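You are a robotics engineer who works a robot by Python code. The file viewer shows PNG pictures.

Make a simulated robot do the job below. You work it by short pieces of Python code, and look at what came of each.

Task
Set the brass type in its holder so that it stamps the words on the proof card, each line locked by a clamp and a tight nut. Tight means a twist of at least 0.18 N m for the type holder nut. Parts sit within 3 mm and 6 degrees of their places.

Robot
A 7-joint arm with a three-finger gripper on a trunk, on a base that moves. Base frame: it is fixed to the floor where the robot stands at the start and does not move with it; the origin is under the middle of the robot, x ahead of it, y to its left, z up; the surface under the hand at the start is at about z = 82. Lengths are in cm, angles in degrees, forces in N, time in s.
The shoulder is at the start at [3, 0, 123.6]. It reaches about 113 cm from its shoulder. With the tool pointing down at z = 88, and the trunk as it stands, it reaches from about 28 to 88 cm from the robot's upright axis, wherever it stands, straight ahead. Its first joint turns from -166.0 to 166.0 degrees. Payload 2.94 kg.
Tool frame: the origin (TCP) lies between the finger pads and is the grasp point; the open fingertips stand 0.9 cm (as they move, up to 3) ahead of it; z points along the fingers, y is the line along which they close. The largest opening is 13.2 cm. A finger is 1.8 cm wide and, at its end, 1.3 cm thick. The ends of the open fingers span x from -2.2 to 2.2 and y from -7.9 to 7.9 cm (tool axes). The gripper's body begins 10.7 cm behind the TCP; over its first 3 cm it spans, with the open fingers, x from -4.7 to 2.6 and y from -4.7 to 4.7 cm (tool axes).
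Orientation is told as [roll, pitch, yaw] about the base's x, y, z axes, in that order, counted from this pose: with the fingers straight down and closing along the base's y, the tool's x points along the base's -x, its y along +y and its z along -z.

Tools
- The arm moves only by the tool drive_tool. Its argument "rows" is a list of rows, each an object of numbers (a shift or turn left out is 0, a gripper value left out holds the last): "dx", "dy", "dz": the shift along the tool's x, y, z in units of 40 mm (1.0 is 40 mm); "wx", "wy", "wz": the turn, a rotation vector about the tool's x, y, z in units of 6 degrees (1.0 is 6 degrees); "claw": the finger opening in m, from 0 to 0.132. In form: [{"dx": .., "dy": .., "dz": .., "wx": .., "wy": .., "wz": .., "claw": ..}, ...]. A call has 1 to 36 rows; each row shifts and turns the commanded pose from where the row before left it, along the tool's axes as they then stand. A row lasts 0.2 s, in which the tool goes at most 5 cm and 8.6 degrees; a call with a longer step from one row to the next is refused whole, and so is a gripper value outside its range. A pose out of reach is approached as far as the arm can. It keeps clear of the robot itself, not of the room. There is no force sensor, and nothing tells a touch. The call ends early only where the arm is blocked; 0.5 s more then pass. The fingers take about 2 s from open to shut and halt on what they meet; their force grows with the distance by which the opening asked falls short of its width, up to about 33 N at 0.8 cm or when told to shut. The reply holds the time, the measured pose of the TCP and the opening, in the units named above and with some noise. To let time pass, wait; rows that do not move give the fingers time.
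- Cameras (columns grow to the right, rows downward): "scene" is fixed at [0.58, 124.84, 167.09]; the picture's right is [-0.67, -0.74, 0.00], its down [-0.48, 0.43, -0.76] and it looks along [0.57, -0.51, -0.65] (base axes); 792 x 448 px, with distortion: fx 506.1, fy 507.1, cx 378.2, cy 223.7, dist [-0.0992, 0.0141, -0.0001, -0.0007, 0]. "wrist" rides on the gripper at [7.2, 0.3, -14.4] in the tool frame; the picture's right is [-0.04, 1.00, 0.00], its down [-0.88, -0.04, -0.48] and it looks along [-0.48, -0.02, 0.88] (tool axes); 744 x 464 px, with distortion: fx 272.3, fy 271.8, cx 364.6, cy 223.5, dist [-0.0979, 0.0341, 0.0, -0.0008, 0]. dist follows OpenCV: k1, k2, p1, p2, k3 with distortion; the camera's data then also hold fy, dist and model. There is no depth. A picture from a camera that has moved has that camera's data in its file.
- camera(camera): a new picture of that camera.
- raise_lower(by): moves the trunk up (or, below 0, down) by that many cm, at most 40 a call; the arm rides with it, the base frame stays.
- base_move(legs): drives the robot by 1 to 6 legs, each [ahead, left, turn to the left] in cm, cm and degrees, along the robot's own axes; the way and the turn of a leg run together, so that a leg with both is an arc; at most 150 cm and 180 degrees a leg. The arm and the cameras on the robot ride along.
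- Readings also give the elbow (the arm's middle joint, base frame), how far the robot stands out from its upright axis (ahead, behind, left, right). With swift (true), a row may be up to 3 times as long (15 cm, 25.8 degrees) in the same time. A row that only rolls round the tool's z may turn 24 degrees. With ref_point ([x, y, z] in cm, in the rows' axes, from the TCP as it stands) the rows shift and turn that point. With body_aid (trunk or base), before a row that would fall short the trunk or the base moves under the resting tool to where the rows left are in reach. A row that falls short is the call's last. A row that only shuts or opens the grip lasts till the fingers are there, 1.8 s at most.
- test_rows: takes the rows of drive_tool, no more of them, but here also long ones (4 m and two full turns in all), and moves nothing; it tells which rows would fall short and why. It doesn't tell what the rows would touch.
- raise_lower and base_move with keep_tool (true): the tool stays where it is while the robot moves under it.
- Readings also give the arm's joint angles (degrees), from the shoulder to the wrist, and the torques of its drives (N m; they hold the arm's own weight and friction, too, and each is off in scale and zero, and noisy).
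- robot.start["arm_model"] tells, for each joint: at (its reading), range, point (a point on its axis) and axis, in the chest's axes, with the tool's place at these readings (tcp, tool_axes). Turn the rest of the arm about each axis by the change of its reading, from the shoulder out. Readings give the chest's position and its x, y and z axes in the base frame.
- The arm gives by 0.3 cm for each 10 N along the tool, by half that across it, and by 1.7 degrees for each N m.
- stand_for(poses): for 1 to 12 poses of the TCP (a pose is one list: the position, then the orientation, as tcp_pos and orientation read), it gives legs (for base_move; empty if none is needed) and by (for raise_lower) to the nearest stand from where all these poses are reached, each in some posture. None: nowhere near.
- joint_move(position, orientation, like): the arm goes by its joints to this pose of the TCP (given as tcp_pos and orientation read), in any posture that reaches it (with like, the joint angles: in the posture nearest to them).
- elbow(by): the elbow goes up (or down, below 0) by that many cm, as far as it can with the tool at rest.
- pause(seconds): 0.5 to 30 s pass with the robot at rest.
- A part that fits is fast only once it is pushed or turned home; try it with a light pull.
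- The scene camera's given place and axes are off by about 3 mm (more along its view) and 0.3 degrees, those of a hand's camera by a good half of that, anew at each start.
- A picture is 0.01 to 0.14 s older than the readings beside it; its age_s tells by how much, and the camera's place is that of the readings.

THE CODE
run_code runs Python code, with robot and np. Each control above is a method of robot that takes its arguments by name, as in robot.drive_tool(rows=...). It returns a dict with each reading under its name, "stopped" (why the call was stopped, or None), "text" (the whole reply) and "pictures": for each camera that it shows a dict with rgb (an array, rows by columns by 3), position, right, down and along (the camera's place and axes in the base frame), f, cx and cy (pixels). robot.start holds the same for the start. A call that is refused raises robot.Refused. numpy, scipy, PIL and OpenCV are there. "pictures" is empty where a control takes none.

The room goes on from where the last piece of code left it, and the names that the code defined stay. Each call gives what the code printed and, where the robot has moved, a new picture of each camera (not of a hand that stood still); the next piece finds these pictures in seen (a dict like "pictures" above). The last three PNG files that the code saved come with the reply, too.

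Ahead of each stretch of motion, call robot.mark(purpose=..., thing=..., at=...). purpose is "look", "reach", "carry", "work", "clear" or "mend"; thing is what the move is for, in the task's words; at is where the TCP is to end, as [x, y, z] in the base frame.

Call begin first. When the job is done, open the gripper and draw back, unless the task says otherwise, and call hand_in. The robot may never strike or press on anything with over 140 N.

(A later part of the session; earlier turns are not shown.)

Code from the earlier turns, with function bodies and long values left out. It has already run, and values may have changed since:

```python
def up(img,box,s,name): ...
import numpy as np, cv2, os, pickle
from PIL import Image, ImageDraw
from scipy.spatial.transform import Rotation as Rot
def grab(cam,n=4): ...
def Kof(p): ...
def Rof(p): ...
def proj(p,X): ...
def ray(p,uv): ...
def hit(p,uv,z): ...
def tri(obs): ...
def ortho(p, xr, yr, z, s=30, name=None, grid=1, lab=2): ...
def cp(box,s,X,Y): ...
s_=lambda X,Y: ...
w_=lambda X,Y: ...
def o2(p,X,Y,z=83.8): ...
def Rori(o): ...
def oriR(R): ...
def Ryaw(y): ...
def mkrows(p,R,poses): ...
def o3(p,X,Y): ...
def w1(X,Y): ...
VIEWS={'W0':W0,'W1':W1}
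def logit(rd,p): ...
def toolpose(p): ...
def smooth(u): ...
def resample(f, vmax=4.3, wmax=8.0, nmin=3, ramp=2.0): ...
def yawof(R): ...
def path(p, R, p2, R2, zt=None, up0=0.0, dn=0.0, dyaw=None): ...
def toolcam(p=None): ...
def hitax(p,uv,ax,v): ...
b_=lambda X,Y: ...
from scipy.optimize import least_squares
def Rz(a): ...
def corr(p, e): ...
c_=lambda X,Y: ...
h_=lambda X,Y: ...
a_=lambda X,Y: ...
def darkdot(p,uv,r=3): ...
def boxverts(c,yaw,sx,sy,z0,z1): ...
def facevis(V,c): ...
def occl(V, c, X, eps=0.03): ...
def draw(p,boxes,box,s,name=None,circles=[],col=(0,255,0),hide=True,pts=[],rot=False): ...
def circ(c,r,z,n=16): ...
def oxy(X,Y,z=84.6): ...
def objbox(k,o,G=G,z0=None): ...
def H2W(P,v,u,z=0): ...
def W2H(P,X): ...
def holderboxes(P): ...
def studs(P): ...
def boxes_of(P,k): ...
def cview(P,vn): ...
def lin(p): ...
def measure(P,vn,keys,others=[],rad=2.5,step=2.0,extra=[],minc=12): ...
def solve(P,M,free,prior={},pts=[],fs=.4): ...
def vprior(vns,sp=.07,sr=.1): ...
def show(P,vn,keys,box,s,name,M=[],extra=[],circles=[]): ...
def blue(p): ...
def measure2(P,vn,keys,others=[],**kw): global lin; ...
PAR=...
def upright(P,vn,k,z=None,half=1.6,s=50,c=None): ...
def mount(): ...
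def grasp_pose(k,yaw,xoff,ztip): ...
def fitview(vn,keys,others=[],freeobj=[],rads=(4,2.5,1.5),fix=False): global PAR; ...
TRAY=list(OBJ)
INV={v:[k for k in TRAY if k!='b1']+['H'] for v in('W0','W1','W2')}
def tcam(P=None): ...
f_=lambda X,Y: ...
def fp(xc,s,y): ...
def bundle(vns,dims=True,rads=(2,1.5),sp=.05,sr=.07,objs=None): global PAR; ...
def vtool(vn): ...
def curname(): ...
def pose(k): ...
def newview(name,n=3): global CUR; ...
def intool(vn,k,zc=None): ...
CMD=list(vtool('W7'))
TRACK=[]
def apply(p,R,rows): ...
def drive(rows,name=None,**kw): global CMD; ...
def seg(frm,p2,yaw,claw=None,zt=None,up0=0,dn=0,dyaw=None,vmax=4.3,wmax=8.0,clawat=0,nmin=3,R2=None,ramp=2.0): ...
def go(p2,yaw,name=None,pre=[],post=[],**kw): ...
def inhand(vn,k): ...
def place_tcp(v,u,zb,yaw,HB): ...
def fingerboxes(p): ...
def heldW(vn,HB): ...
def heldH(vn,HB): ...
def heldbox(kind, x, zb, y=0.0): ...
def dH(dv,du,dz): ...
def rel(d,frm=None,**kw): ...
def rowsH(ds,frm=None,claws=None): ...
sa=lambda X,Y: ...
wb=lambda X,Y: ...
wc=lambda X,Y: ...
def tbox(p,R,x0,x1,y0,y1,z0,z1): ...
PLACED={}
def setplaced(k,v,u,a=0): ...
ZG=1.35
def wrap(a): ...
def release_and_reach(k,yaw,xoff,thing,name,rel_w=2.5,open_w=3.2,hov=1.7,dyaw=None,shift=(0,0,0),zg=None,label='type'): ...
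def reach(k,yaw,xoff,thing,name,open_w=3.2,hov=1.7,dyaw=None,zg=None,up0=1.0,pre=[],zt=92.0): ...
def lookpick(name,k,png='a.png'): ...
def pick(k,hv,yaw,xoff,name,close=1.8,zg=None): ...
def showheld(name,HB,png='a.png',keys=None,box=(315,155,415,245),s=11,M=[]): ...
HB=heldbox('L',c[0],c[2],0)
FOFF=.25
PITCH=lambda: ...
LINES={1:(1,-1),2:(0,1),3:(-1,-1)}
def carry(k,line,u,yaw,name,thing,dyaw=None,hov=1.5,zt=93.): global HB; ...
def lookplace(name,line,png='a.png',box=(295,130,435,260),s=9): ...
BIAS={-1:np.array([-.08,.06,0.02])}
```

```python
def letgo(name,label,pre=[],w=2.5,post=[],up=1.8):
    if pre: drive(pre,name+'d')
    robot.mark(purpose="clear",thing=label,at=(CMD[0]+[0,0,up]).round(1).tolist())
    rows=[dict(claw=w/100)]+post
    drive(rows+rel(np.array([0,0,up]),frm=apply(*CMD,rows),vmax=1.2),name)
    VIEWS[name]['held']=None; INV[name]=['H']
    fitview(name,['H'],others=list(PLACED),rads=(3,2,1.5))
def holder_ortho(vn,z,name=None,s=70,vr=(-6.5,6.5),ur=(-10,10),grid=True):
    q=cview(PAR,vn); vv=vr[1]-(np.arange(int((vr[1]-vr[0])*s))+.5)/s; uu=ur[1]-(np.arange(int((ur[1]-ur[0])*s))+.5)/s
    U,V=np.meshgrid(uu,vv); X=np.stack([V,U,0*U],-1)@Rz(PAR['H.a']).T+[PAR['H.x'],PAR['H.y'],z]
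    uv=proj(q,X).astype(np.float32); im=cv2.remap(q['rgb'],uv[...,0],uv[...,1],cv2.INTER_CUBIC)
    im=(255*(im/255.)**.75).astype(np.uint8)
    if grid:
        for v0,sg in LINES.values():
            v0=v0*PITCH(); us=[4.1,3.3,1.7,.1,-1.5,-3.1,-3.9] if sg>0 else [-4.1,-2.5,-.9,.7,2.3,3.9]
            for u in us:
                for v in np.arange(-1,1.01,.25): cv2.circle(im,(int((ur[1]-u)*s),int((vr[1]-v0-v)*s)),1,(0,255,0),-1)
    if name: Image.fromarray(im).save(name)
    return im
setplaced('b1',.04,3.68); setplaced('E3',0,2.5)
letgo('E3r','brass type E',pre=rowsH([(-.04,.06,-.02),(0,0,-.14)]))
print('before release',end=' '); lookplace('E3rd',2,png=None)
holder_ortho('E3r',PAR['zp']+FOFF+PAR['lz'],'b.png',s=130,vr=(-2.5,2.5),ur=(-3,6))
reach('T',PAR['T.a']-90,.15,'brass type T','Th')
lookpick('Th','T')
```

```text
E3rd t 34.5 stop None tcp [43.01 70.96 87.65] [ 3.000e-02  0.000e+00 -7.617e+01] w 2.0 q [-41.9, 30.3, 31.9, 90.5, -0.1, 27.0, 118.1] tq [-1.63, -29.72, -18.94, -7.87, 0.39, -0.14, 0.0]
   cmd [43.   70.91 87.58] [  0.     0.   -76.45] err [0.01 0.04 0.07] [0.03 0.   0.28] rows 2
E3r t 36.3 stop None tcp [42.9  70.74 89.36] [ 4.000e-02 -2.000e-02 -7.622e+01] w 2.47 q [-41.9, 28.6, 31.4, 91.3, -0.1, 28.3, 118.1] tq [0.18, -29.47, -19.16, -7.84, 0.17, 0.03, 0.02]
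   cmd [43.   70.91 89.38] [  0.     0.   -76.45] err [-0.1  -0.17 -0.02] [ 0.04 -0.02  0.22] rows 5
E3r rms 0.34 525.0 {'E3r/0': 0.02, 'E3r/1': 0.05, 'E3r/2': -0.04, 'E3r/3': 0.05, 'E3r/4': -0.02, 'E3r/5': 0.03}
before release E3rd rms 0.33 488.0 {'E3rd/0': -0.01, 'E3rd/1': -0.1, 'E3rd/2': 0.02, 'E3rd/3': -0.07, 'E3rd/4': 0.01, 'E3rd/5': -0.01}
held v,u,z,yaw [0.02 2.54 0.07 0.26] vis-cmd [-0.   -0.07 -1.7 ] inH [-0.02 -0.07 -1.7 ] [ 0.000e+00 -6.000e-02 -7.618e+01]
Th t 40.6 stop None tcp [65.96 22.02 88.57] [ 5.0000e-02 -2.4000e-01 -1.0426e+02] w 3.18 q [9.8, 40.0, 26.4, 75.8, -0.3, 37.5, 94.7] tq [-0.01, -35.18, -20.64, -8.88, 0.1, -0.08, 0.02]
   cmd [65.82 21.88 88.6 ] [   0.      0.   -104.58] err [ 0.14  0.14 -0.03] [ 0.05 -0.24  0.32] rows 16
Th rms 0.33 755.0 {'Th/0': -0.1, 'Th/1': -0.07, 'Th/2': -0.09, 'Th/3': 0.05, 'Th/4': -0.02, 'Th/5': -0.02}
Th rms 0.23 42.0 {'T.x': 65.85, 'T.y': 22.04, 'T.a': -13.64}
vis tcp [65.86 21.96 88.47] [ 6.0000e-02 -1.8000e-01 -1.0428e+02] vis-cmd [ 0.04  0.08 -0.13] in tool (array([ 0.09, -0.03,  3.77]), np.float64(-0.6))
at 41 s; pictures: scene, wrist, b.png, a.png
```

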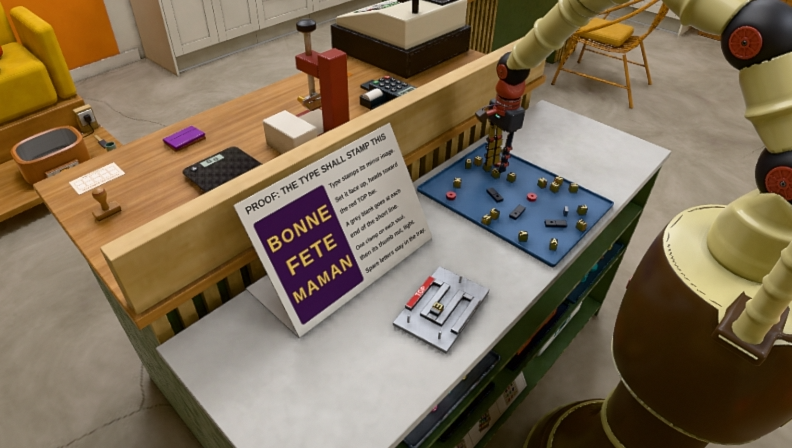

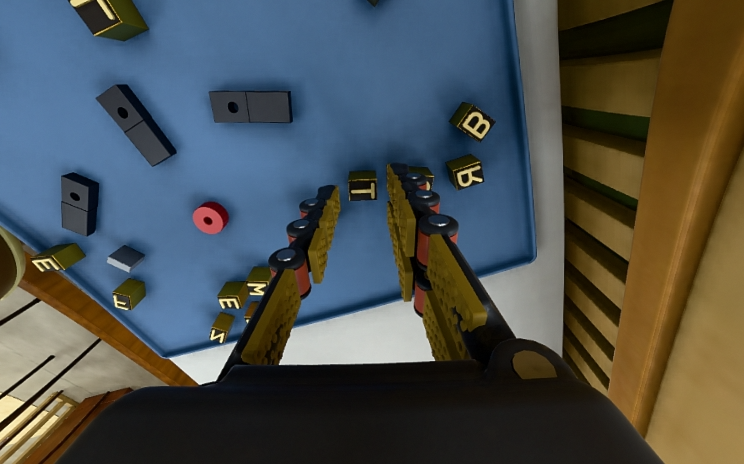

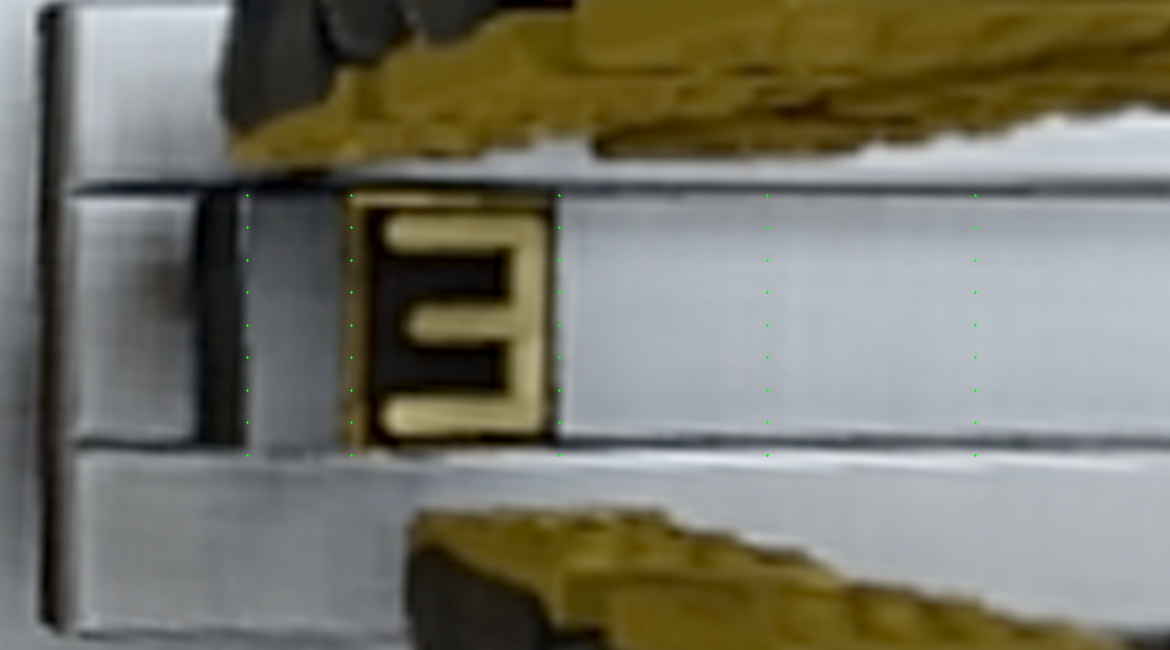

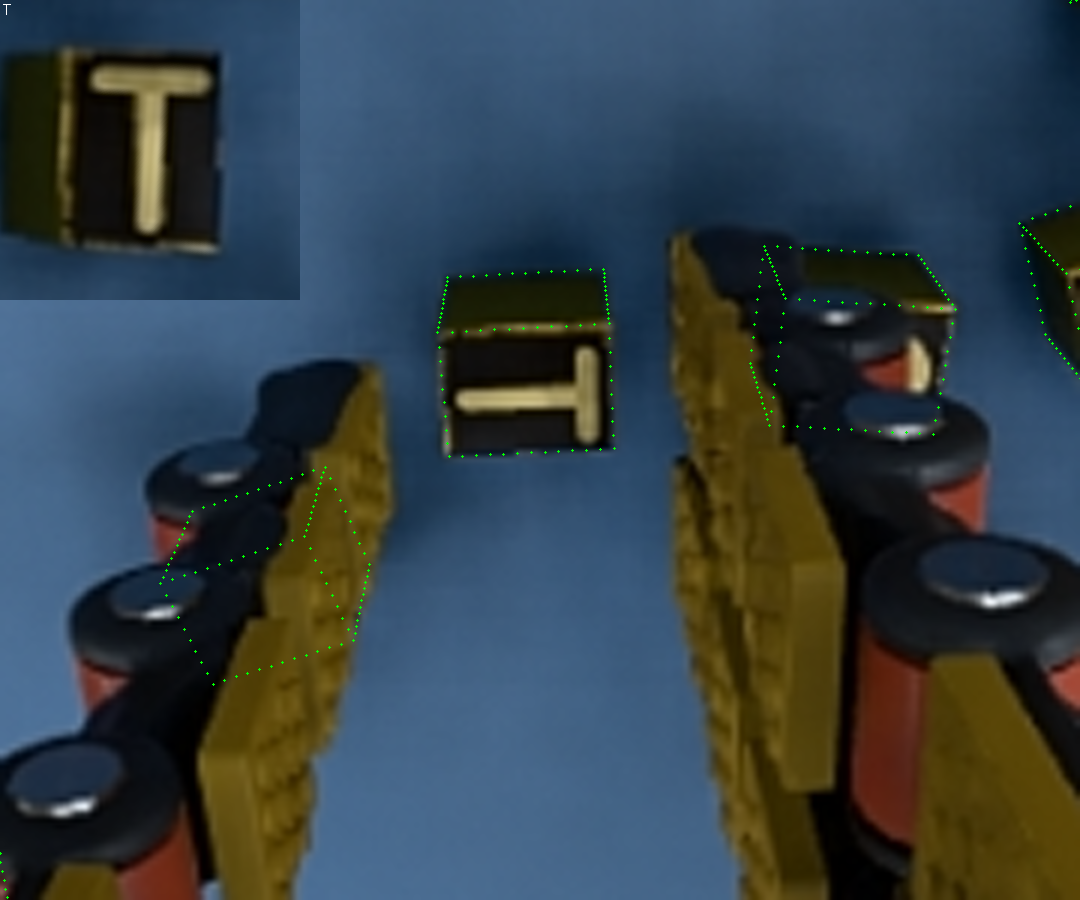

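```python
def rectdist(A,B):
    best=-1e9
    for Q in(A,B):
        for i in range(2):
            e=Q[i+1]-Q[i]; n=np.array([-e[1],e[0]])/np.linalg.norm(e); a=A@n;b=B@n
            best=max(best,b.min()-a.max(),a.min()-b.max())
    return best
def clearance(k,yaw,xoff,w,yoff=0,th=1.35):
    R=Ryaw(yaw); c=np.array([PAR[k+'.x'],PAR[k+'.y'],0])-R[:,0]*xoff-R[:,1]*yoff; out=[]
    for nm,(x0,x1,y0,y1) in {'single':(-.9,.9,-w/2-th,-w/2),'pair':(-2.2,2.2,w/2,w/2+th)}.items():
        F=(np.array([[x0,y0,0],[x1,y0,0],[x1,y1,0],[x0,y1,0]])@R.T+c)[:,:2]
        out+=[(round(rectdist(F,boxes_of(PAR,j)[0][:4,:2]),2),nm,j) for j in TRAY if j!=k and j[0]!='c']
    return sorted(out)[:2]
for w in(3.2,2.7,2.5): print(w,clearance('T',PAR['T.a']-90,.15,w))
for k in ['E1','E2','F','b2','B','O','N1','N2','N3','M1','M2','A1','A2']:
    print(k,pose(k),[(round(wrap(PAR[k+'.a']+s)),clearance(k,PAR[k+'.a']+s,0,2.8)[0]) for s in(-90,90)])
```

```text
3.2 [(np.float64(-0.1), 'pair', 'O'), (np.float64(0.71), 'single', 'P')]
2.7 [(np.float64(0.15), 'pair', 'O'), (np.float64(0.71), 'single', 'P')]
2.5 [(np.float64(0.25), 'pair', 'O'), (np.float64(0.71), 'single', 'P')]
E1 [37.11, 23.65, 170.99] [(81, (np.float64(2.41), 'single', 'b2')), (-99, (np.float64(1.67), 'pair', 'F'))]
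E2 [50.79, 15.04, 165.86] [(76, (np.float64(0.02), 'single', 'M1')), (-104, (np.float64(-0.61), 'pair', 'M1'))]
F [40.27, 17.97, -125.91] [(144, (np.float64(1.19), 'single', 'b2')), (-36, (np.float64(1.19), 'pair', 'b2'))]
b2 [43.02, 21.67, -52.61] [(-143, (np.float64(1.05), 'pair', 'F')), (37, (np.float64(1.65), 'pair', 'E1'))]
B [74.15, 24.33, -47.57] [(-138, (np.float64(-0.49), 'pair', 'R')), (42, (np.float64(0.81), 'single', 'R'))]
O [69.68, 21.21, -19.95] [(-110, (np.float64(-0.55), 'pair', 'R')), (70, (np.float64(-0.35), 'single', 'R'))]
N1 [47.03, 11.25, -130.37] [(140, (np.float64(1.43), 'single', 'E2')), (-40, (np.float64(0.39), 'pair', 'N2'))]
N2 [51.68, 11.81, 76.26] [(-14, (np.float64(-0.61), 'pair', 'E2')), (166, (np.float64(-0.26), 'single', 'E2'))]
N3 [54.65, 40.17, 87.86] [(-2, (np.float64(0.02), 'single', 'L')), (178, (np.float64(0.0), 'pair', 'L'))]
M1 [54.29, 15.89, -17.99] [(-108, (np.float64(0.14), 'single', 'E2')), (72, (np.float64(-0.7), 'pair', 'E2'))]
M2 [70.12, 33.74, 36.22] [(-54, (np.float64(6.71), 'pair', 'B')), (126, (np.float64(6.71), 'pair', 'B'))]
A1 [38.06, 35.03, -57.13] [(-147, (np.float64(4.06), 'pair', 'A2')), (33, (np.float64(3.96), 'pair', 'A2'))]
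A2 [44.75, 38.13, 226.63] [(137, (np.float64(3.33), 'pair', 'A1')), (-43, (np.float64(3.63), 'single', 'A1'))]
at 41 s; pictures: none, as the robot has not moved
```

```python
setplaced('E3',.05,2.51)
def pick(k,hv,yaw,xoff,name,close=1.8,zg=None,prew=None,yoff=0,gain=.8):
    global HB
    g=grasp_pose(k,yaw,xoff,PAR['zt']+(zg or ZG))-Ryaw(yaw)[:,1]*yoff; p,R=vtool(hv)
    bias=(p-CMD[0])*gain; d=g-bias-CMD[0]; print('delta',d.round(2))
    rows=([dict(claw=prew/100)] if prew else [])+seg(CMD,CMD[0]+d,yaw,vmax=1.0,dn=min(1.2,-d[2]*.75),zt=CMD[0][2]-.2)
    rows+=[dict(claw=close/100)] if abs(yoff)<.03 else [dict(claw=close/100),dict(dy=yoff/4),dict(claw=close/100)]
    drive(rows,name)
    oth=[j for j in TRAY if j!=k]; INV[name]=oth
    fitview(name,oth,others=[k],rads=(3,2,1.5))
    p,R=vtool(name); print('vis tcp',p.round(2),oriR(R).round(2),'vis-cmd',(p-CMD[0]).round(2),'in tool (if not shifted)',intool(name,k))
    c=R.T@(np.array([PAR[k+'.x'],PAR[k+'.y'],PAR['zt']])-p)
    HB=heldbox('b' if k[0]=='b' else 'L',c[0],c[2],0); print('in hand',c.round(2))
    showheld(name,HB,'a.png',TRAY and [j for j in TRAY if j!=k],box=(305,150,425,240),s=9)
    return c
c=pick('T','Th',PAR['T.a']-90,.15,'Tg',prew=2.5)
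```

```text
delta [-0.03 -0.05 -1.6 ]
Tg t 43.2 stop None tcp [65.92 21.89 87.04] [-5.0000e-02  1.0000e-01 -1.0382e+02] w 1.99 q [10.1, 41.5, 26.7, 74.9, 0.3, 36.7, 93.4] tq [0.17, -35.81, -20.7, -8.86, 0.2, -0.05, 0.0]
   cmd [65.79 21.83 87.  ] [   0.      0.   -103.64] err [0.13 0.06 0.03] [-0.05  0.1  -0.18] rows 6
Tg rms 0.34 885.0 {'Tg/0': -0.04, 'Tg/1': -0.08, 'Tg/2': -0.11, 'Tg/3': 0.06, 'Tg/4': -0.06, 'Tg/5': 0.06}
vis tcp [65.9  21.82 86.92] [  -0.      0.17 -103.76] vis-cmd [ 0.11 -0.01 -0.09] in tool (if not shifted) (array([ 0.2 , -0.1 ,  2.22]), np.float64(-0.1))
in hand [ 0.19 -0.09  4.32]
at 43 s; pictures: scene, wrist, a.png
```

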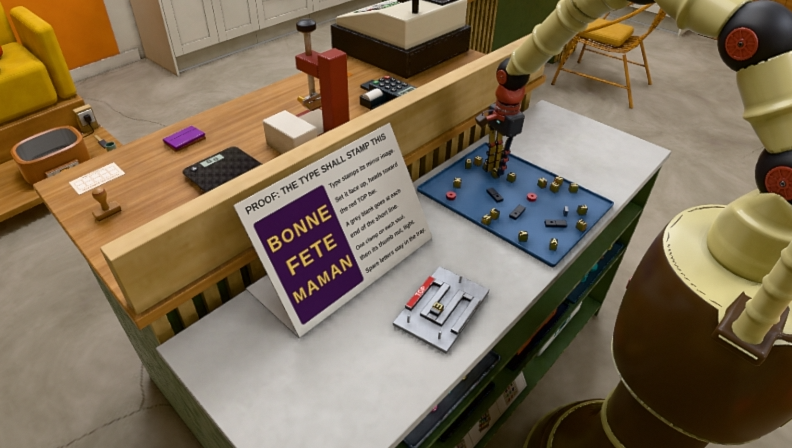

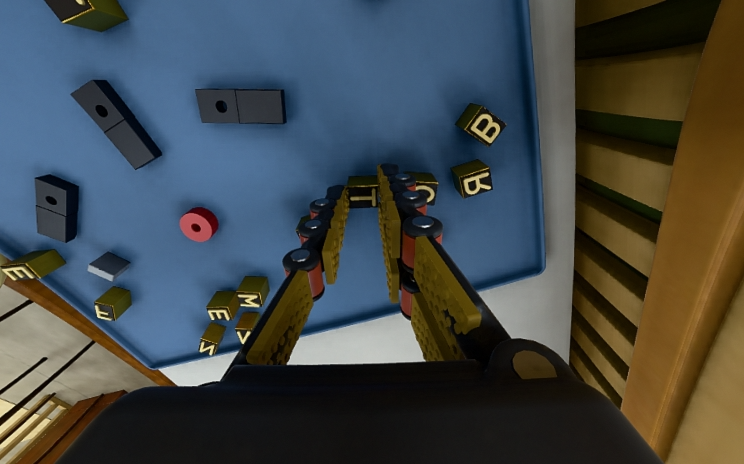

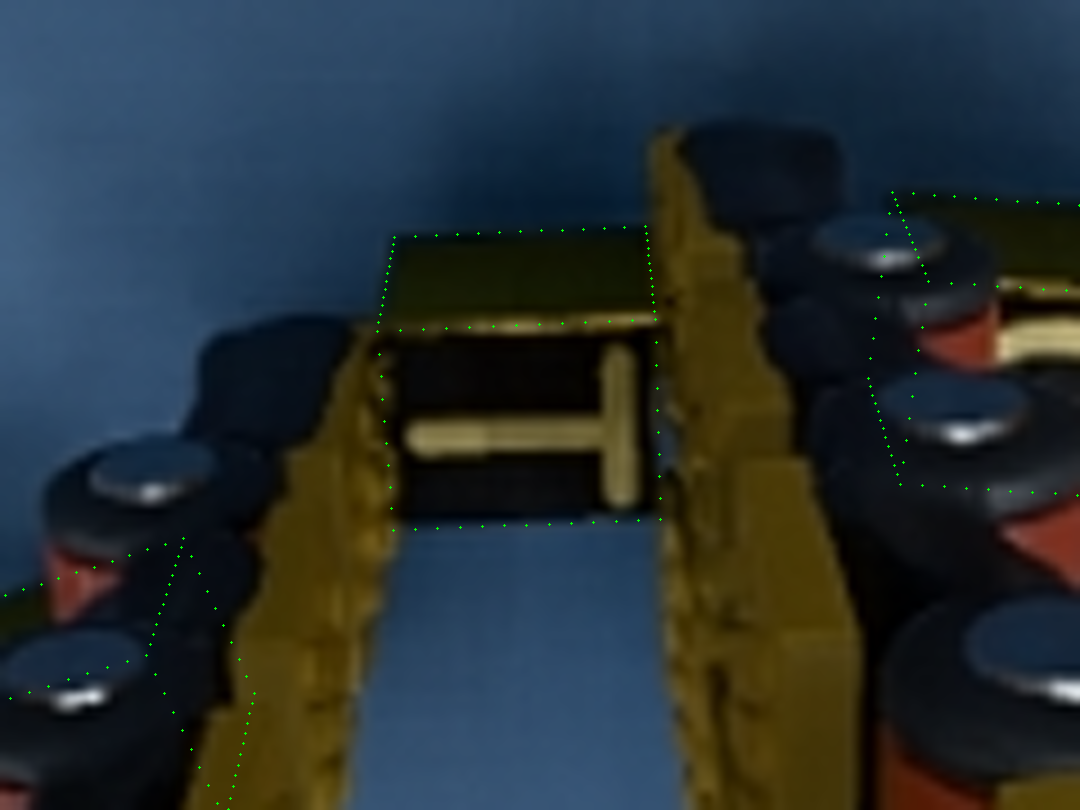

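```python
BIAS={-1:np.array([-.05,0.0,0.04])}
h=carry('T',2,.4,PAR['H.a']-90,'Tp','brass type T')
```

```text
Tp t 46.9 stop None tcp [43.49 68.63 88.88] [-1.000e-02 -1.000e-01 -7.627e+01] w 1.99 q [-39.8, 26.9, 34.1, 91.2, -0.3, 27.5, 116.3] tq [-0.58, -29.44, -19.03, -7.36, 0.1, -0.1, 0.0]
   cmd [43.55 68.7  89.07] [  0.     0.   -76.45] err [-0.06 -0.07 -0.19] [-0.01 -0.1   0.18] rows 16
Tp rms 0.33 678.0 {'Tp/0': 0.07, 'Tp/1': 0.01, 'Tp/2': 0.03, 'Tp/3': -0.02, 'Tp/4': -0.09, 'Tp/5': -0.07}
held v,u,z,yaw [0.06 0.31 1.3  0.11] vis-cmd [ 0.02 -0.07 -0.16] inH [ 0.   -0.07 -0.16] [  0.08  -0.14 -76.33]
at 47 s; pictures: scene, wrist, a.png
```

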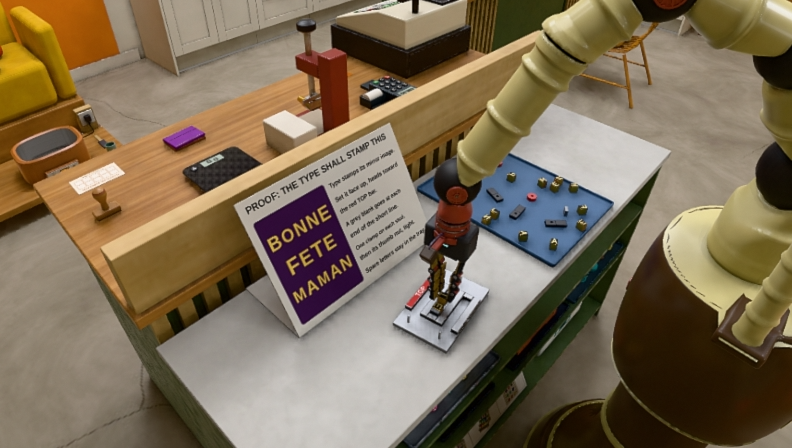

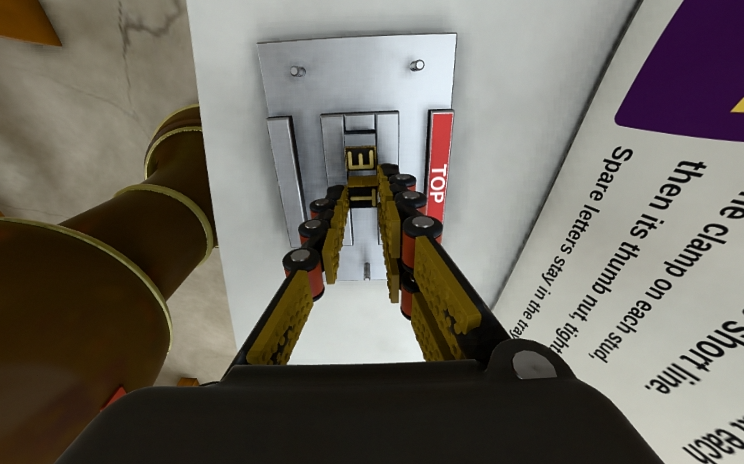

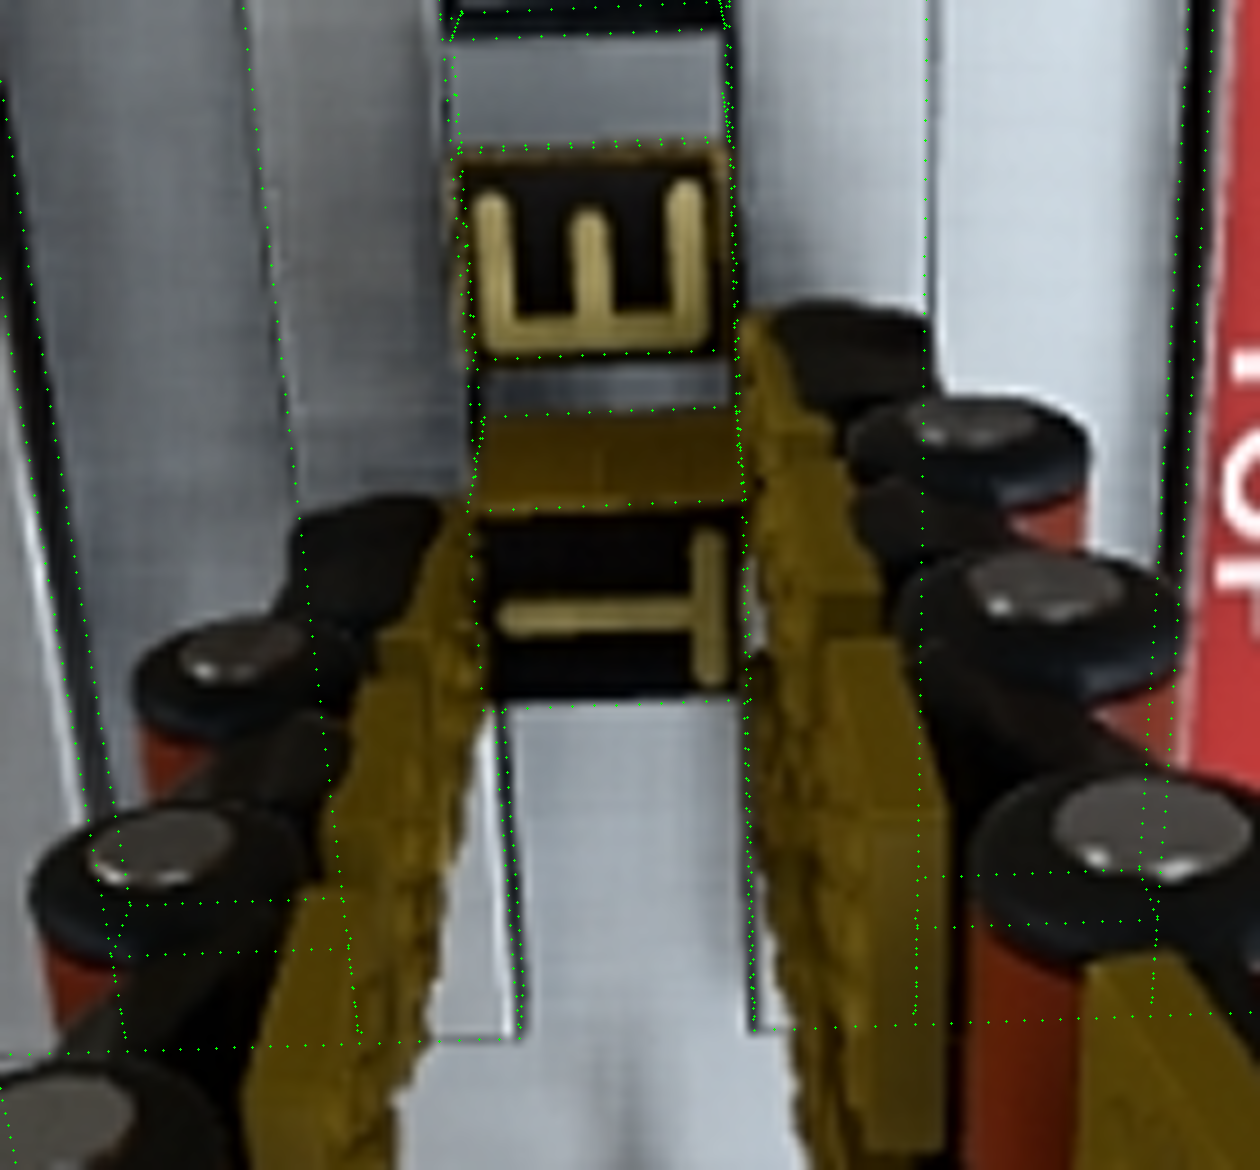

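```python
MEAN={-1:np.array([-.06,0.,.02]),1:np.array([-.06,0.,.02])}
def side(): return 1 if (Rz(PAR['H.a']).T@CMD[1][:,1])[0]>0 else -1   # side of the paired fingers in v
def expected(name,h,k=.5):
    p,R=vtool(name); e=Rz(PAR['H.a']).T@(p-CMD[0]); m=MEAN[-side()]
    return h[:3]-(1-k)*(e-m)
def insert(name,hv,h,line,ut,vin=.01,vside=.08,over=.05,zs=.17,vend=0.0,k=.5):
    sg=LINES[line][1]; sd=side(); c=expected(hv,h,k); print('expected now',c.round(2))
    u0=c[1]; ue=ut-sg*.35
    if sg*(u0-ue)>0: ue=u0
    pts=[(sd*vin,u0+(ue-u0)*.3,min(c[2],1.25)),(sd*vin,u0+(ue-u0)*.6,1.05),(sd*vin,ue,.8),(sd*vside,ue,.68),(sd*vside,ue,.42),(sd*vside,ue+sg*.05,zs),(sd*vside*.6,(ue+ut)/2+sg*.08,zs),(sd*vend,ut+sg*over,zs)]
    P_=np.vstack([c,pts]); drive(rowsH(np.diff(P_,axis=0)),name)
    return lookplace(name,line)
h=insert('Ts','Tp',h,2,.9)
```

```text
expected now [0.03 0.35 1.39]
Ts t 48.8 stop None tcp [43.27 69.34 87.77] [  0.11  -0.26 -76.33] w 1.99 q [-40.6, 28.3, 34.4, 90.2, -0.8, 26.8, 117.6] tq [-1.5, -29.32, -19.09, -7.47, 0.49, 0.06, -0.04]
   cmd [43.38 69.28 87.86] [  0.     0.   -76.45] err [-0.12  0.06 -0.08] [ 0.11 -0.26  0.11] rows 8
Ts rms 0.34 647.0 {'Ts/0': 0.07, 'Ts/1': -0.07, 'Ts/2': -0.01, 'Ts/3': -0.11, 'Ts/4': -0.08, 'Ts/5': -0.05}
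held v,u,z,yaw [-0.01  0.93  0.16  0.06] vis-cmd [-0.03 -0.05 -0.08] inH [-0.04 -0.04 -0.08] [  0.17  -0.39 -76.38]
at 49 s; pictures: scene, wrist, a.png
```

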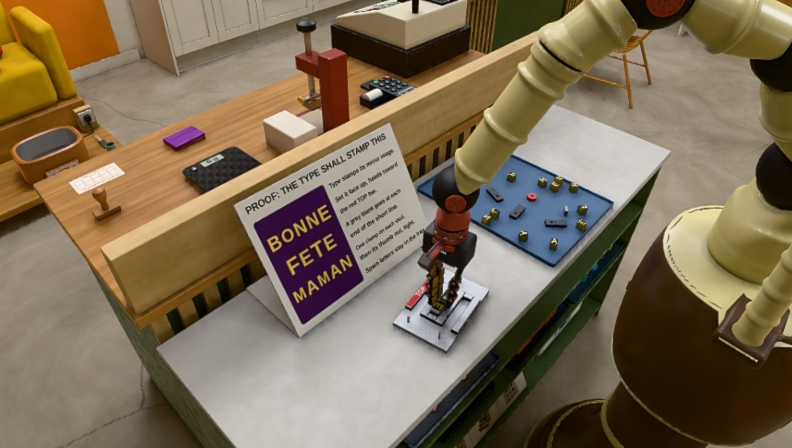

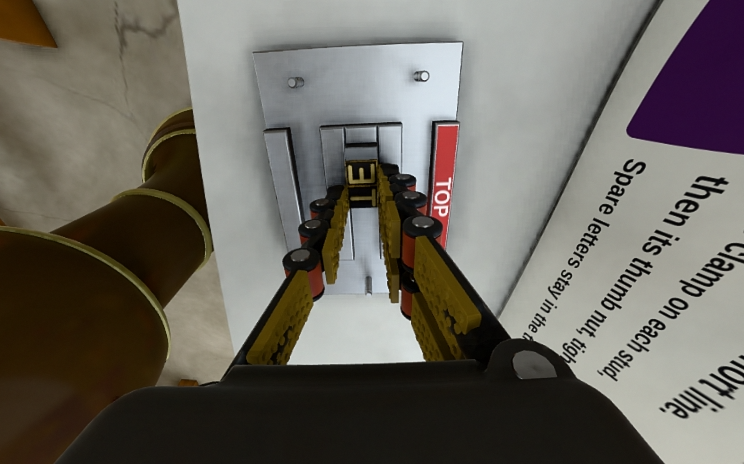

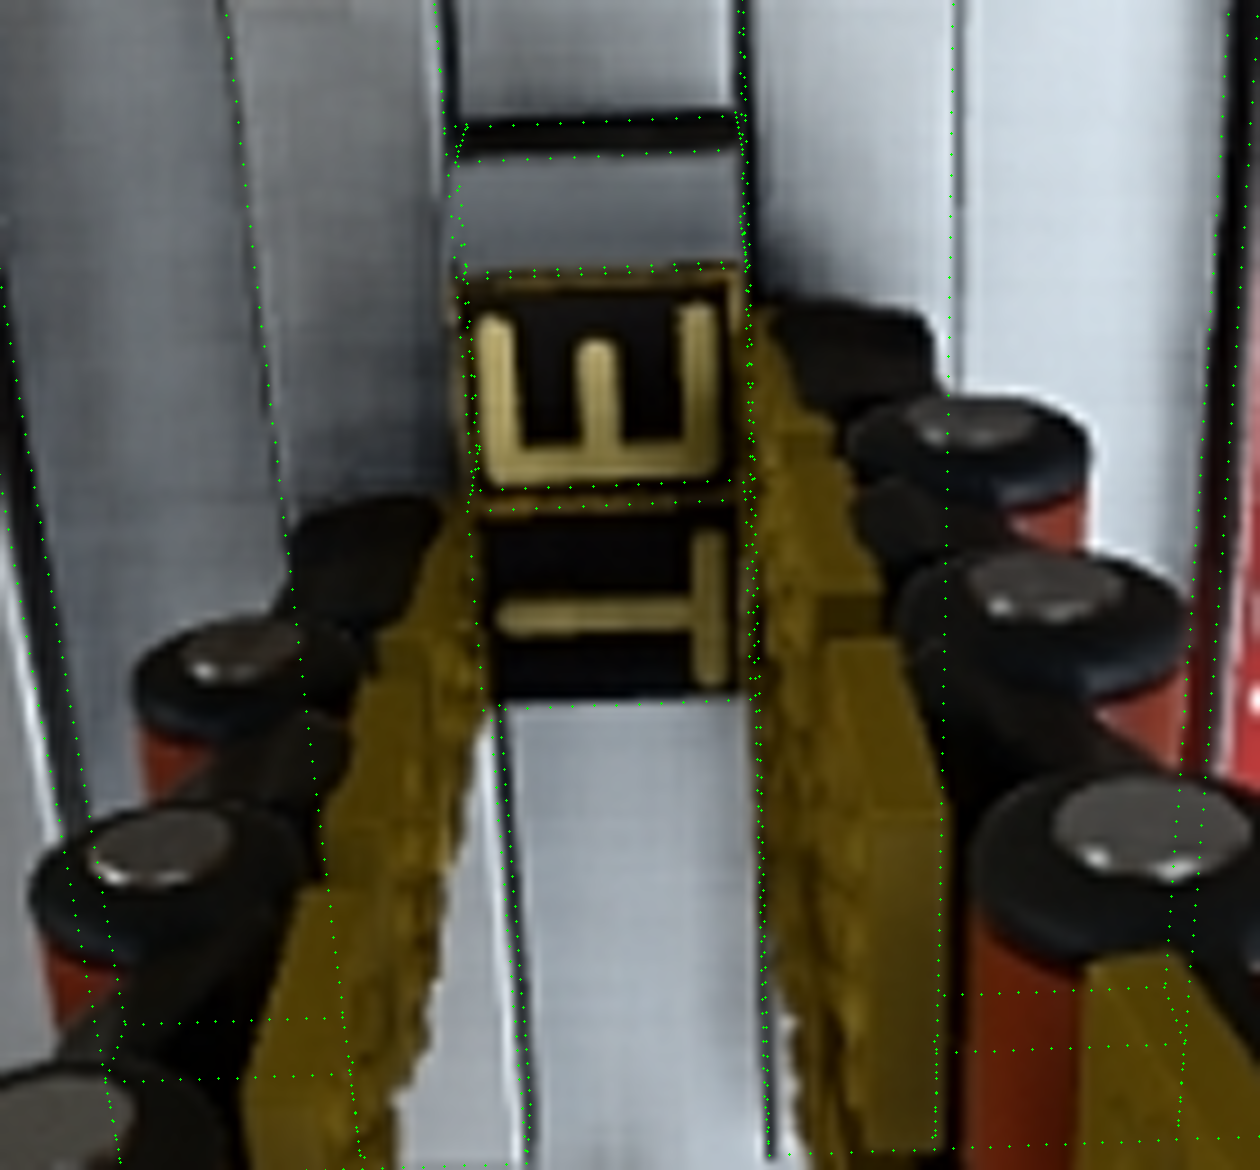

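```python
def letgo(name,label,pre=[],w=2.5,post=[],up=1.8):
    if pre: drive(pre,name+'d',n=1)
    robot.mark(purpose="clear",thing=label,at=(CMD[0]+[0,0,up]).round(1).tolist())
    rows=[dict(claw=w/100)]+post
    drive(rows+rel(np.array([0,0,up]),frm=apply(*CMD,rows),vmax=1.2),name)
    VIEWS[name]['held']=None; INV[name]=['H']
    fitview(name,['H'],others=list(PLACED),rads=(3,2,1.5))
def ztop(): return PAR['zp']+FOFF+PAR['lz']-.1
setplaced('T',0,.9)
letgo('Tr','brass type T',pre=rowsH([(-.01,0,-.18)]),w=2.45)
holder_ortho('Tr',ztop(),'b.png',s=130,vr=(-2.5,2.5),ur=(-3,6))
print(clearance('E2',PAR['E2.a']-90,.15,2.45))
reach('E2',PAR['E2.a']-90,.15,'brass type E','E2h',open_w=None)
lookpick('E2h','E2')
```

```text
Trd t 49.3 stop None tcp [43.48 69.3  87.61] [ 4.000e-02 -4.300e-01 -7.629e+01] w 1.99 q [-40.6, 28.6, 34.3, 89.9, -0.8, 27.0, 117.6] tq [-1.82, -29.0, -18.7, -7.69, 0.62, -0.35, 0.01]
   cmd [43.37 69.28 87.68] [  0.     0.   -76.45] err [ 0.1   0.02 -0.06] [ 0.04 -0.43  0.16] rows 1
Tr t 51.4 stop None tcp [43.32 69.29 89.42] [ 3.000e-02 -3.000e-02 -7.621e+01] w 2.49 q [-40.5, 26.6, 33.9, 91.1, 0.0, 28.1, 116.7] tq [0.33, -28.86, -18.6, -7.36, 0.17, 0.01, -0.03]
   cmd [43.37 69.28 89.48] [  0.     0.   -76.45] err [-0.05  0.01 -0.05] [ 0.03 -0.03  0.24] rows 5
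Tr rms 0.35 641.0 {'Tr/0': -0.05, 'Tr/1': 0.01, 'Tr/2': 0.03, 'Tr/3': -0.01, 'Tr/4': 0.02, 'Tr/5': -0.05}
[(np.float64(-0.12), 'single', 'M1'), (np.float64(1.17), 'single', 'N2')]
E2h t 56.9 stop None tcp [51.18 15.19 88.61] [ 0.    0.26 76.07] w 2.49 q [19.8, 26.0, 33.8, 95.0, -0.4, 24.9, -95.6] tq [-0.07, -27.66, -18.18, -6.91, 0.11, 0.17, 0.02]
   cmd [50.83 15.18 88.6 ] [ 0.    0.   75.86] err [0.35 0.01 0.01] [0.   0.26 0.21] rows 22
E2h rms 0.27 454.0 {'E2h/0': -0.07, 'E2h/1': 0.01, 'E2h/2': 0.01, 'E2h/3': 0.07, 'E2h/4': 0.16, 'E2h/5': 0.05}
E2h rms 0.21 29.0 {'E2.x': 50.79, 'E2.y': 15.07, 'E2.a': 166.4}
vis tcp [51.06 15.22 88.62] [ 0.18  0.23 76.12] vis-cmd [0.23 0.04 0.01] in tool (array([0.19, 0.21, 3.92]), np.float64(-0.3))
at 57 s; pictures: scene, wrist, b.png, a.png
```

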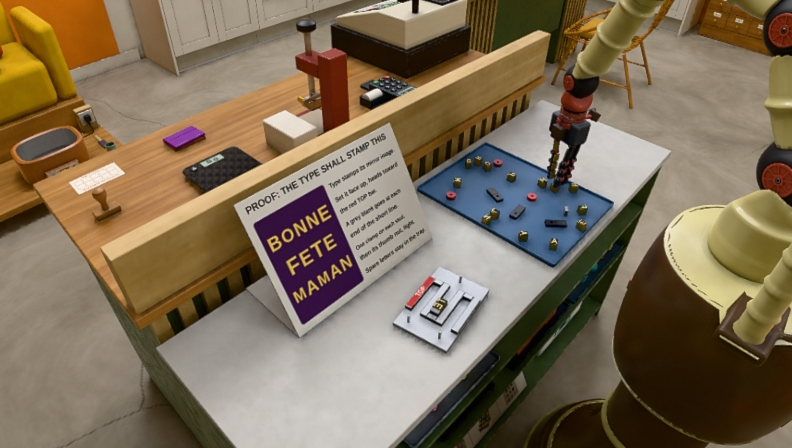

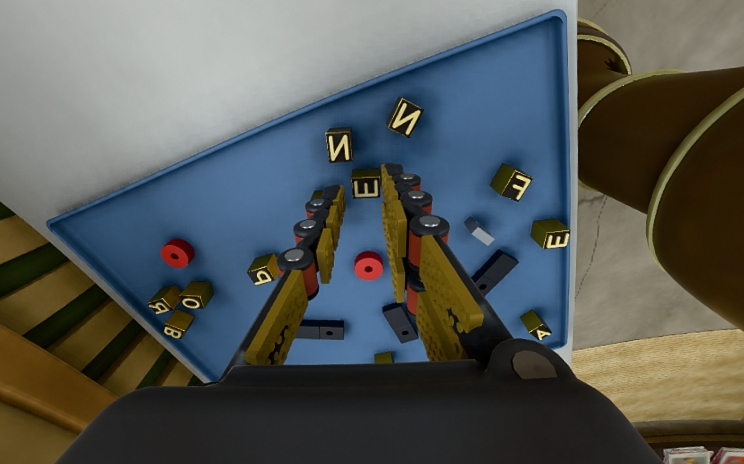

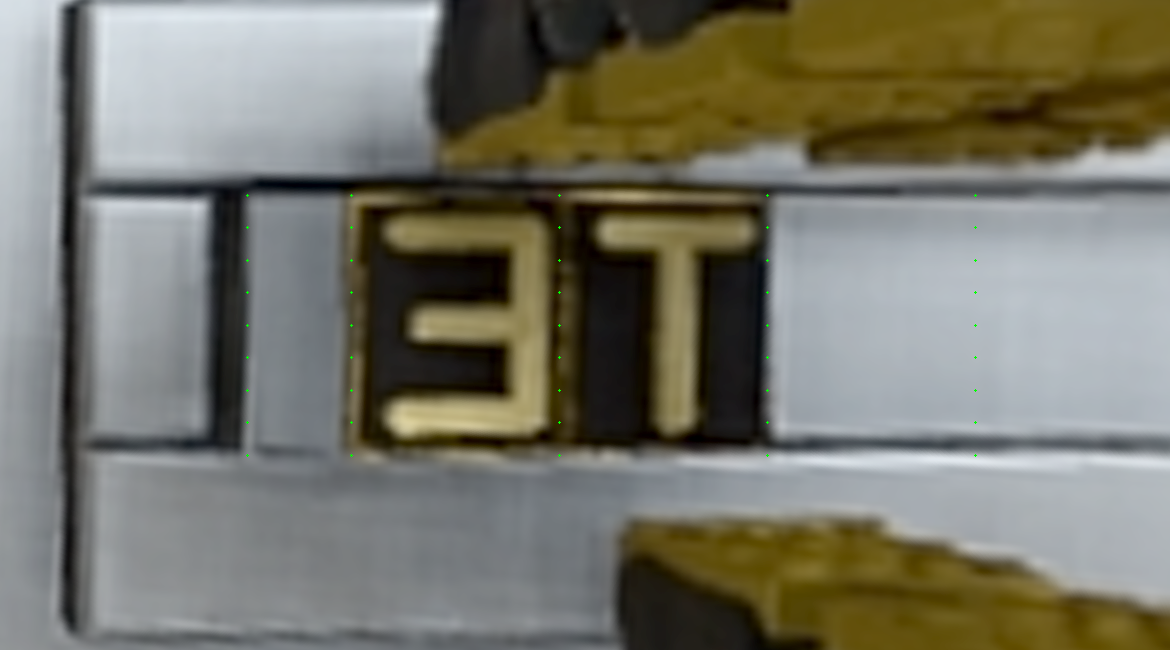

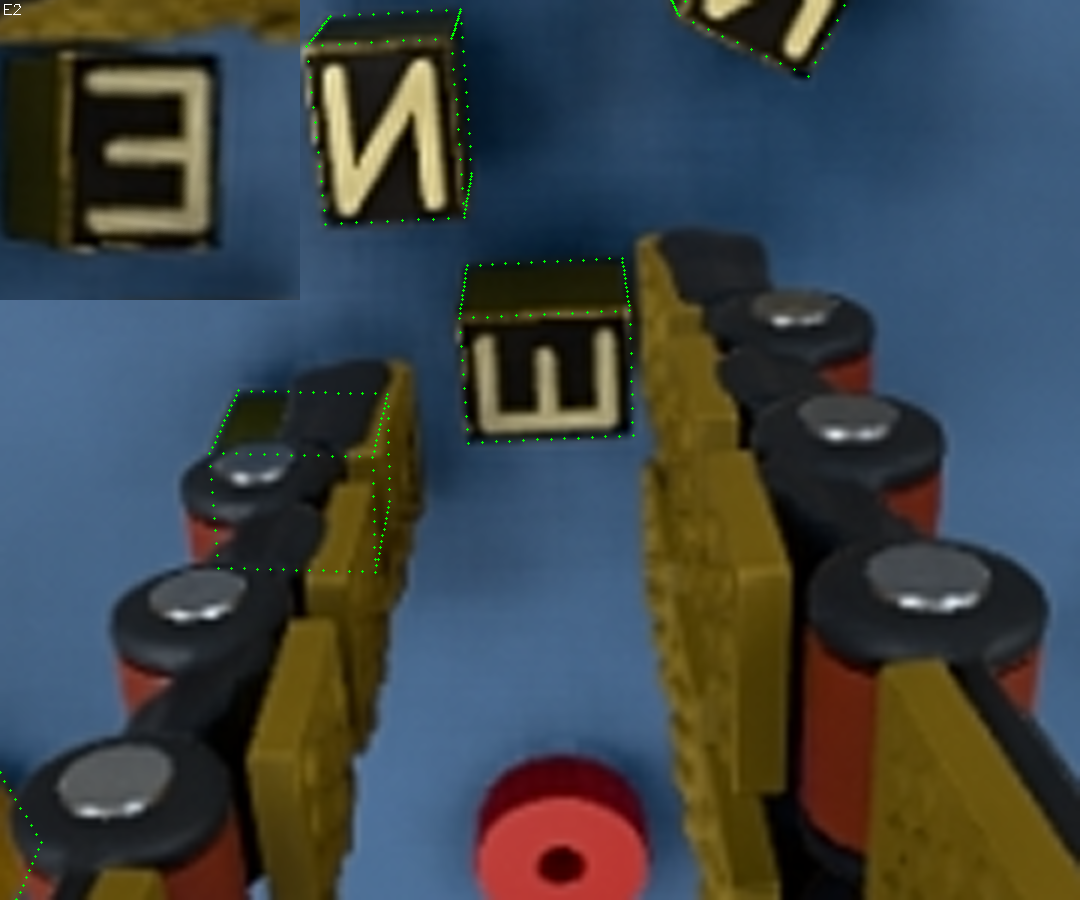

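```python
for v in ['E3p','E3r','Tp','Tr']: INV[v]=['H']
INV['E2h']=list(TRAY); INV['Th']=list(TRAY)+['T']
bundle(['W0','W1','W2','W3','W5','W6','W8','W10','W12','E3h','E3p','E3r','Th','Tp','Tr','E2h'])
def refit_cmd(last=30,skip=()):
    global CMD,TRACK
    T=[t for t in TRACK[-last:] if t[0]+'/0' in PAR and t[0] not in skip]
    A=np.array([t[1] for t in T]); Vp=[vtool(t[0]) for t in T]; B=np.array([v[0] for v in Vp]); c=A.mean(0)
    rot=np.array([Rot.from_matrix(v[1]@t[2].T).as_rotvec() for v,t in zip(Vp,T)])
    def f(x): return np.r_[((Rot.from_rotvec(x[3:]).apply(A-c)+c+x[:3]-B)/.08).ravel(),((rot-x[3:])/np.radians(.15)).ravel()]
    x=least_squares(f,np.zeros(6)).x; Rr=Rot.from_rotvec(x[3:]).as_matrix()
    TRACK=[(t[0],Rr@(t[1]-c)+c+x[:3],Rr@t[2],t[3]) for t in TRACK]; CMD=[Rr@(CMD[0]-c)+c+x[:3],Rr@CMD[1]]
    print('cmd shift',x[:3].round(2),np.degrees(x[3:]).round(2))
    return [(t[0],(vtool(t[0])[0]-t[1]).round(2).tolist()) for t in TRACK[-last:] if t[0]+'/0' in PAR]
for v in ['W9','W11','E3q','E3s','E3rd','Ts']: fitview(v,['H'],rads=(2,1.5))
for v in ['E3g','Tg']: fitview(v,INV[v],rads=(2,1.5))
for e in refit_cmd(): print(e)
print(pose('E2'),pose('M1'),pose('N2'),pose('N1'),pose('O'),pose('R'))
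for xo in(.15,0,-.2,-.3): print(xo,clearance('E2',PAR['E2.a']-90,xo,2.5))
```

```text
rms 0.28579519093018035 12453.0
{'m0': 0.19, 'm1': 0.04, 'm2': 0.24, 'm3': -0.01, 'm4': -0.28, 'm5': 0.0, 'tipz': 2.84, 'padw': 0.84, 'H.x': 43.58, 'H.y': 68.48, 'H.a': 13.61, 'zt': 82.59, 'lh': 1.98, 'lw': 1.57, 'lz': 2.1, 'bw': 0.78, 'bz': 1.92, 'cl': 5.33, 'cw': 1.97, 'cz': 0.95, 'zp': 83.09, 'pl': 19.52, 'pw': 12.74, 'pt': 0.85, 'wl': 10.24, 'ww': 1.48, 'chw': 2.2, 'wh': 0.94, 'st': 0.98}
W0 [0.06, 0.03, -0.03, -0.02, -0.08, 0.04]
W1 [-0.01, -0.04, 0.01, -0.04, 0.01, -0.0]
W2 [0.09, 0.03, -0.04, -0.0, -0.07, -0.02]
W3 [-0.04, -0.04, -0.14, -0.07, 0.02, 0.12]
W5 [-0.05, 0.03, 0.07, -0.04, 0.04, -0.03]
W6 [0.05, -0.01, -0.02, -0.03, -0.03, -0.03]
W8 [0.01, 0.03, 0.07, 0.02, -0.01, -0.01]
W10 [-0.01, 0.01, 0.02, 0.01, 0.01, 0.01]
W12 [-0.05, -0.0, 0.01, 0.01, 0.04, -0.0]
E3h [0.06, -0.01, 0.03, -0.01, -0.06, -0.04]
E3p [-0.03, -0.07, 0.04, -0.06, 0.01, -0.02]
E3r [0.03, 0.06, -0.03, 0.05, -0.02, 0.03]
Th [-0.03, -0.02, -0.06, 0.04, -0.04, -0.01]
Tp [0.08, 0.01, 0.05, -0.0, -0.08, -0.02]
Tr [-0.05, 0.02, 0.04, 0.0, 0.02, -0.02]
E2h [-0.06, -0.0, -0.0, 0.02, 0.06, 0.01]
W9 rms 0.35 453.0 {'W9/0': 0.01, 'W9/1': 0.02, 'W9/2': 0.09, 'W9/3': 0.0, 'W9/4': -0.01, 'W9/5': 0.04}
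W11 rms 0.36 463.0 {'W11/0': -0.01, 'W11/1': 0.05, 'W11/2': 0.03, 'W11/3': 0.06, 'W11/4': -0.0, 'W11/5': -0.0}
E3q rms 0.32 559.0 {'E3q/0': 0.04, 'E3q/1': 0.04, 'E3q/2': -0.09, 'E3q/3': 0.02, 'E3q/4': -0.06, 'E3q/5': -0.01}
E3s rms 0.31 492.0 {'E3s/0': -0.1, 'E3s/1': -0.05, 'E3s/2': 0.06, 'E3s/3': -0.08, 'E3s/4': 0.05, 'E3s/5': -0.02}
E3rd rms 0.31 471.0 {'E3rd/0': -0.01, 'E3rd/1': -0.09, 'E3rd/2': 0.03, 'E3rd/3': -0.06, 'E3rd/4': -0.0, 'E3rd/5': -0.01}
Ts rms 0.32 657.0 {'Ts/0': 0.07, 'Ts/1': -0.07, 'Ts/2': 0.0, 'Ts/3': -0.09, 'Ts/4': -0.1, 'Ts/5': -0.03}
E3g rms 0.24 451.0 {'E3g/0': 0.01, 'E3g/1': -0.03, 'E3g/2': 0.02, 'E3g/3': 0.01, 'E3g/4': -0.06, 'E3g/5': -0.09}
Tg rms 0.28 891.0 {'Tg/0': 0.03, 'Tg/1': -0.04, 'Tg/2': -0.1, 'Tg/3': 0.06, 'Tg/4': -0.05, 'Tg/5': 0.06}
cmd shift [0.   0.03 0.  ] [ 0.03 -0.05  0.14]
('W8', [-0.11, 0.09, 0.03])
('W9', [-0.01, 0.08, -0.02])
('W10', [-0.02, 0.03, 0.08])
('W11', [0.01, 0.04, 0.11])
('W12', [-0.05, 0.08, -0.05])
('E3h', [0.04, -0.0, 0.02])
('E3g', [-0.06, -0.01, 0.03])
('E3p', [-0.06, 0.1, 0.1])
('E3q', [-0.01, -0.04, 0.03])
('E3s', [0.01, -0.08, 0.01])
('E3rd', [0.04, -0.07, 0.1])
('E3r', [-0.03, -0.11, -0.06])
('Th', [0.03, 0.06, -0.1])
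('Tg', [0.09, -0.04, -0.07])
('Tp', [0.06, -0.07, -0.14])
('Ts', [0.0, -0.05, -0.07])
('Tr', [-0.08, 0.02, -0.02])
('E2h', [0.17, -0.02, 0.02])
[50.84, 15.06, 166.03] [54.34, 15.91, -18.05] [51.73, 11.83, 76.65] [47.09, 11.27, -130.88] [69.74, 21.22, -19.73] [73.33, 20.94, 182.89]
0.15 [(np.float64(-0.13), 'single', 'M1'), (np.float64(1.17), 'single', 'N2')]
0 [(np.float64(0.02), 'single', 'M1'), (np.float64(1.02), 'single', 'N2')]
-0.2 [(np.float64(0.22), 'single', 'M1'), (np.float64(0.82), 'single', 'N2')]
-0.3 [(np.float64(0.32), 'single', 'M1'), (np.float64(0.72), 'single', 'N2')]
at 57 s; pictures: none, as the robot has not moved
```

```python
setplaced('E3',.02,2.5); setplaced('T',.02,.9)
MEAN={-1:np.array([-.015,0.,0.]),1:np.array([0,0.,0.])}; BIAS={}
c=pick('E2','E2h',PAR['E2.a']-90,-.22,'E2g',gain=.6)
```

```text
delta [-0.25 -0.36 -1.71]
E2g t 58.6 stop None tcp [50.53 14.8  86.88] [ 0.08  0.14 76.02] w 1.99 q [20.4, 27.5, 34.5, 94.4, -0.4, 23.3, -96.2] tq [0.1, -28.41, -17.87, -6.4, 0.14, 0.09, 0.01]
   cmd [50.69 14.86 86.88] [ 0.    0.   76.03] err [-0.16 -0.06  0.01] [ 0.08  0.14 -0.01] rows 5
E2g rms 0.24 485.0 {'E2g/0': 0.15, 'E2g/1': -0.04, 'E2g/2': -0.02, 'E2g/3': 0.0, 'E2g/4': 0.05, 'E2g/5': 0.04}
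vis tcp [50.66 14.77 86.86] [ 0.12  0.15 76.06] vis-cmd [-0.03 -0.09 -0.02] in tool (if not shifted) (array([-0.33, -0.11,  2.17]), np.float64(0.0))
in hand [-0.34 -0.11  4.27]
at 59 s; pictures: scene, wrist, a.png
```

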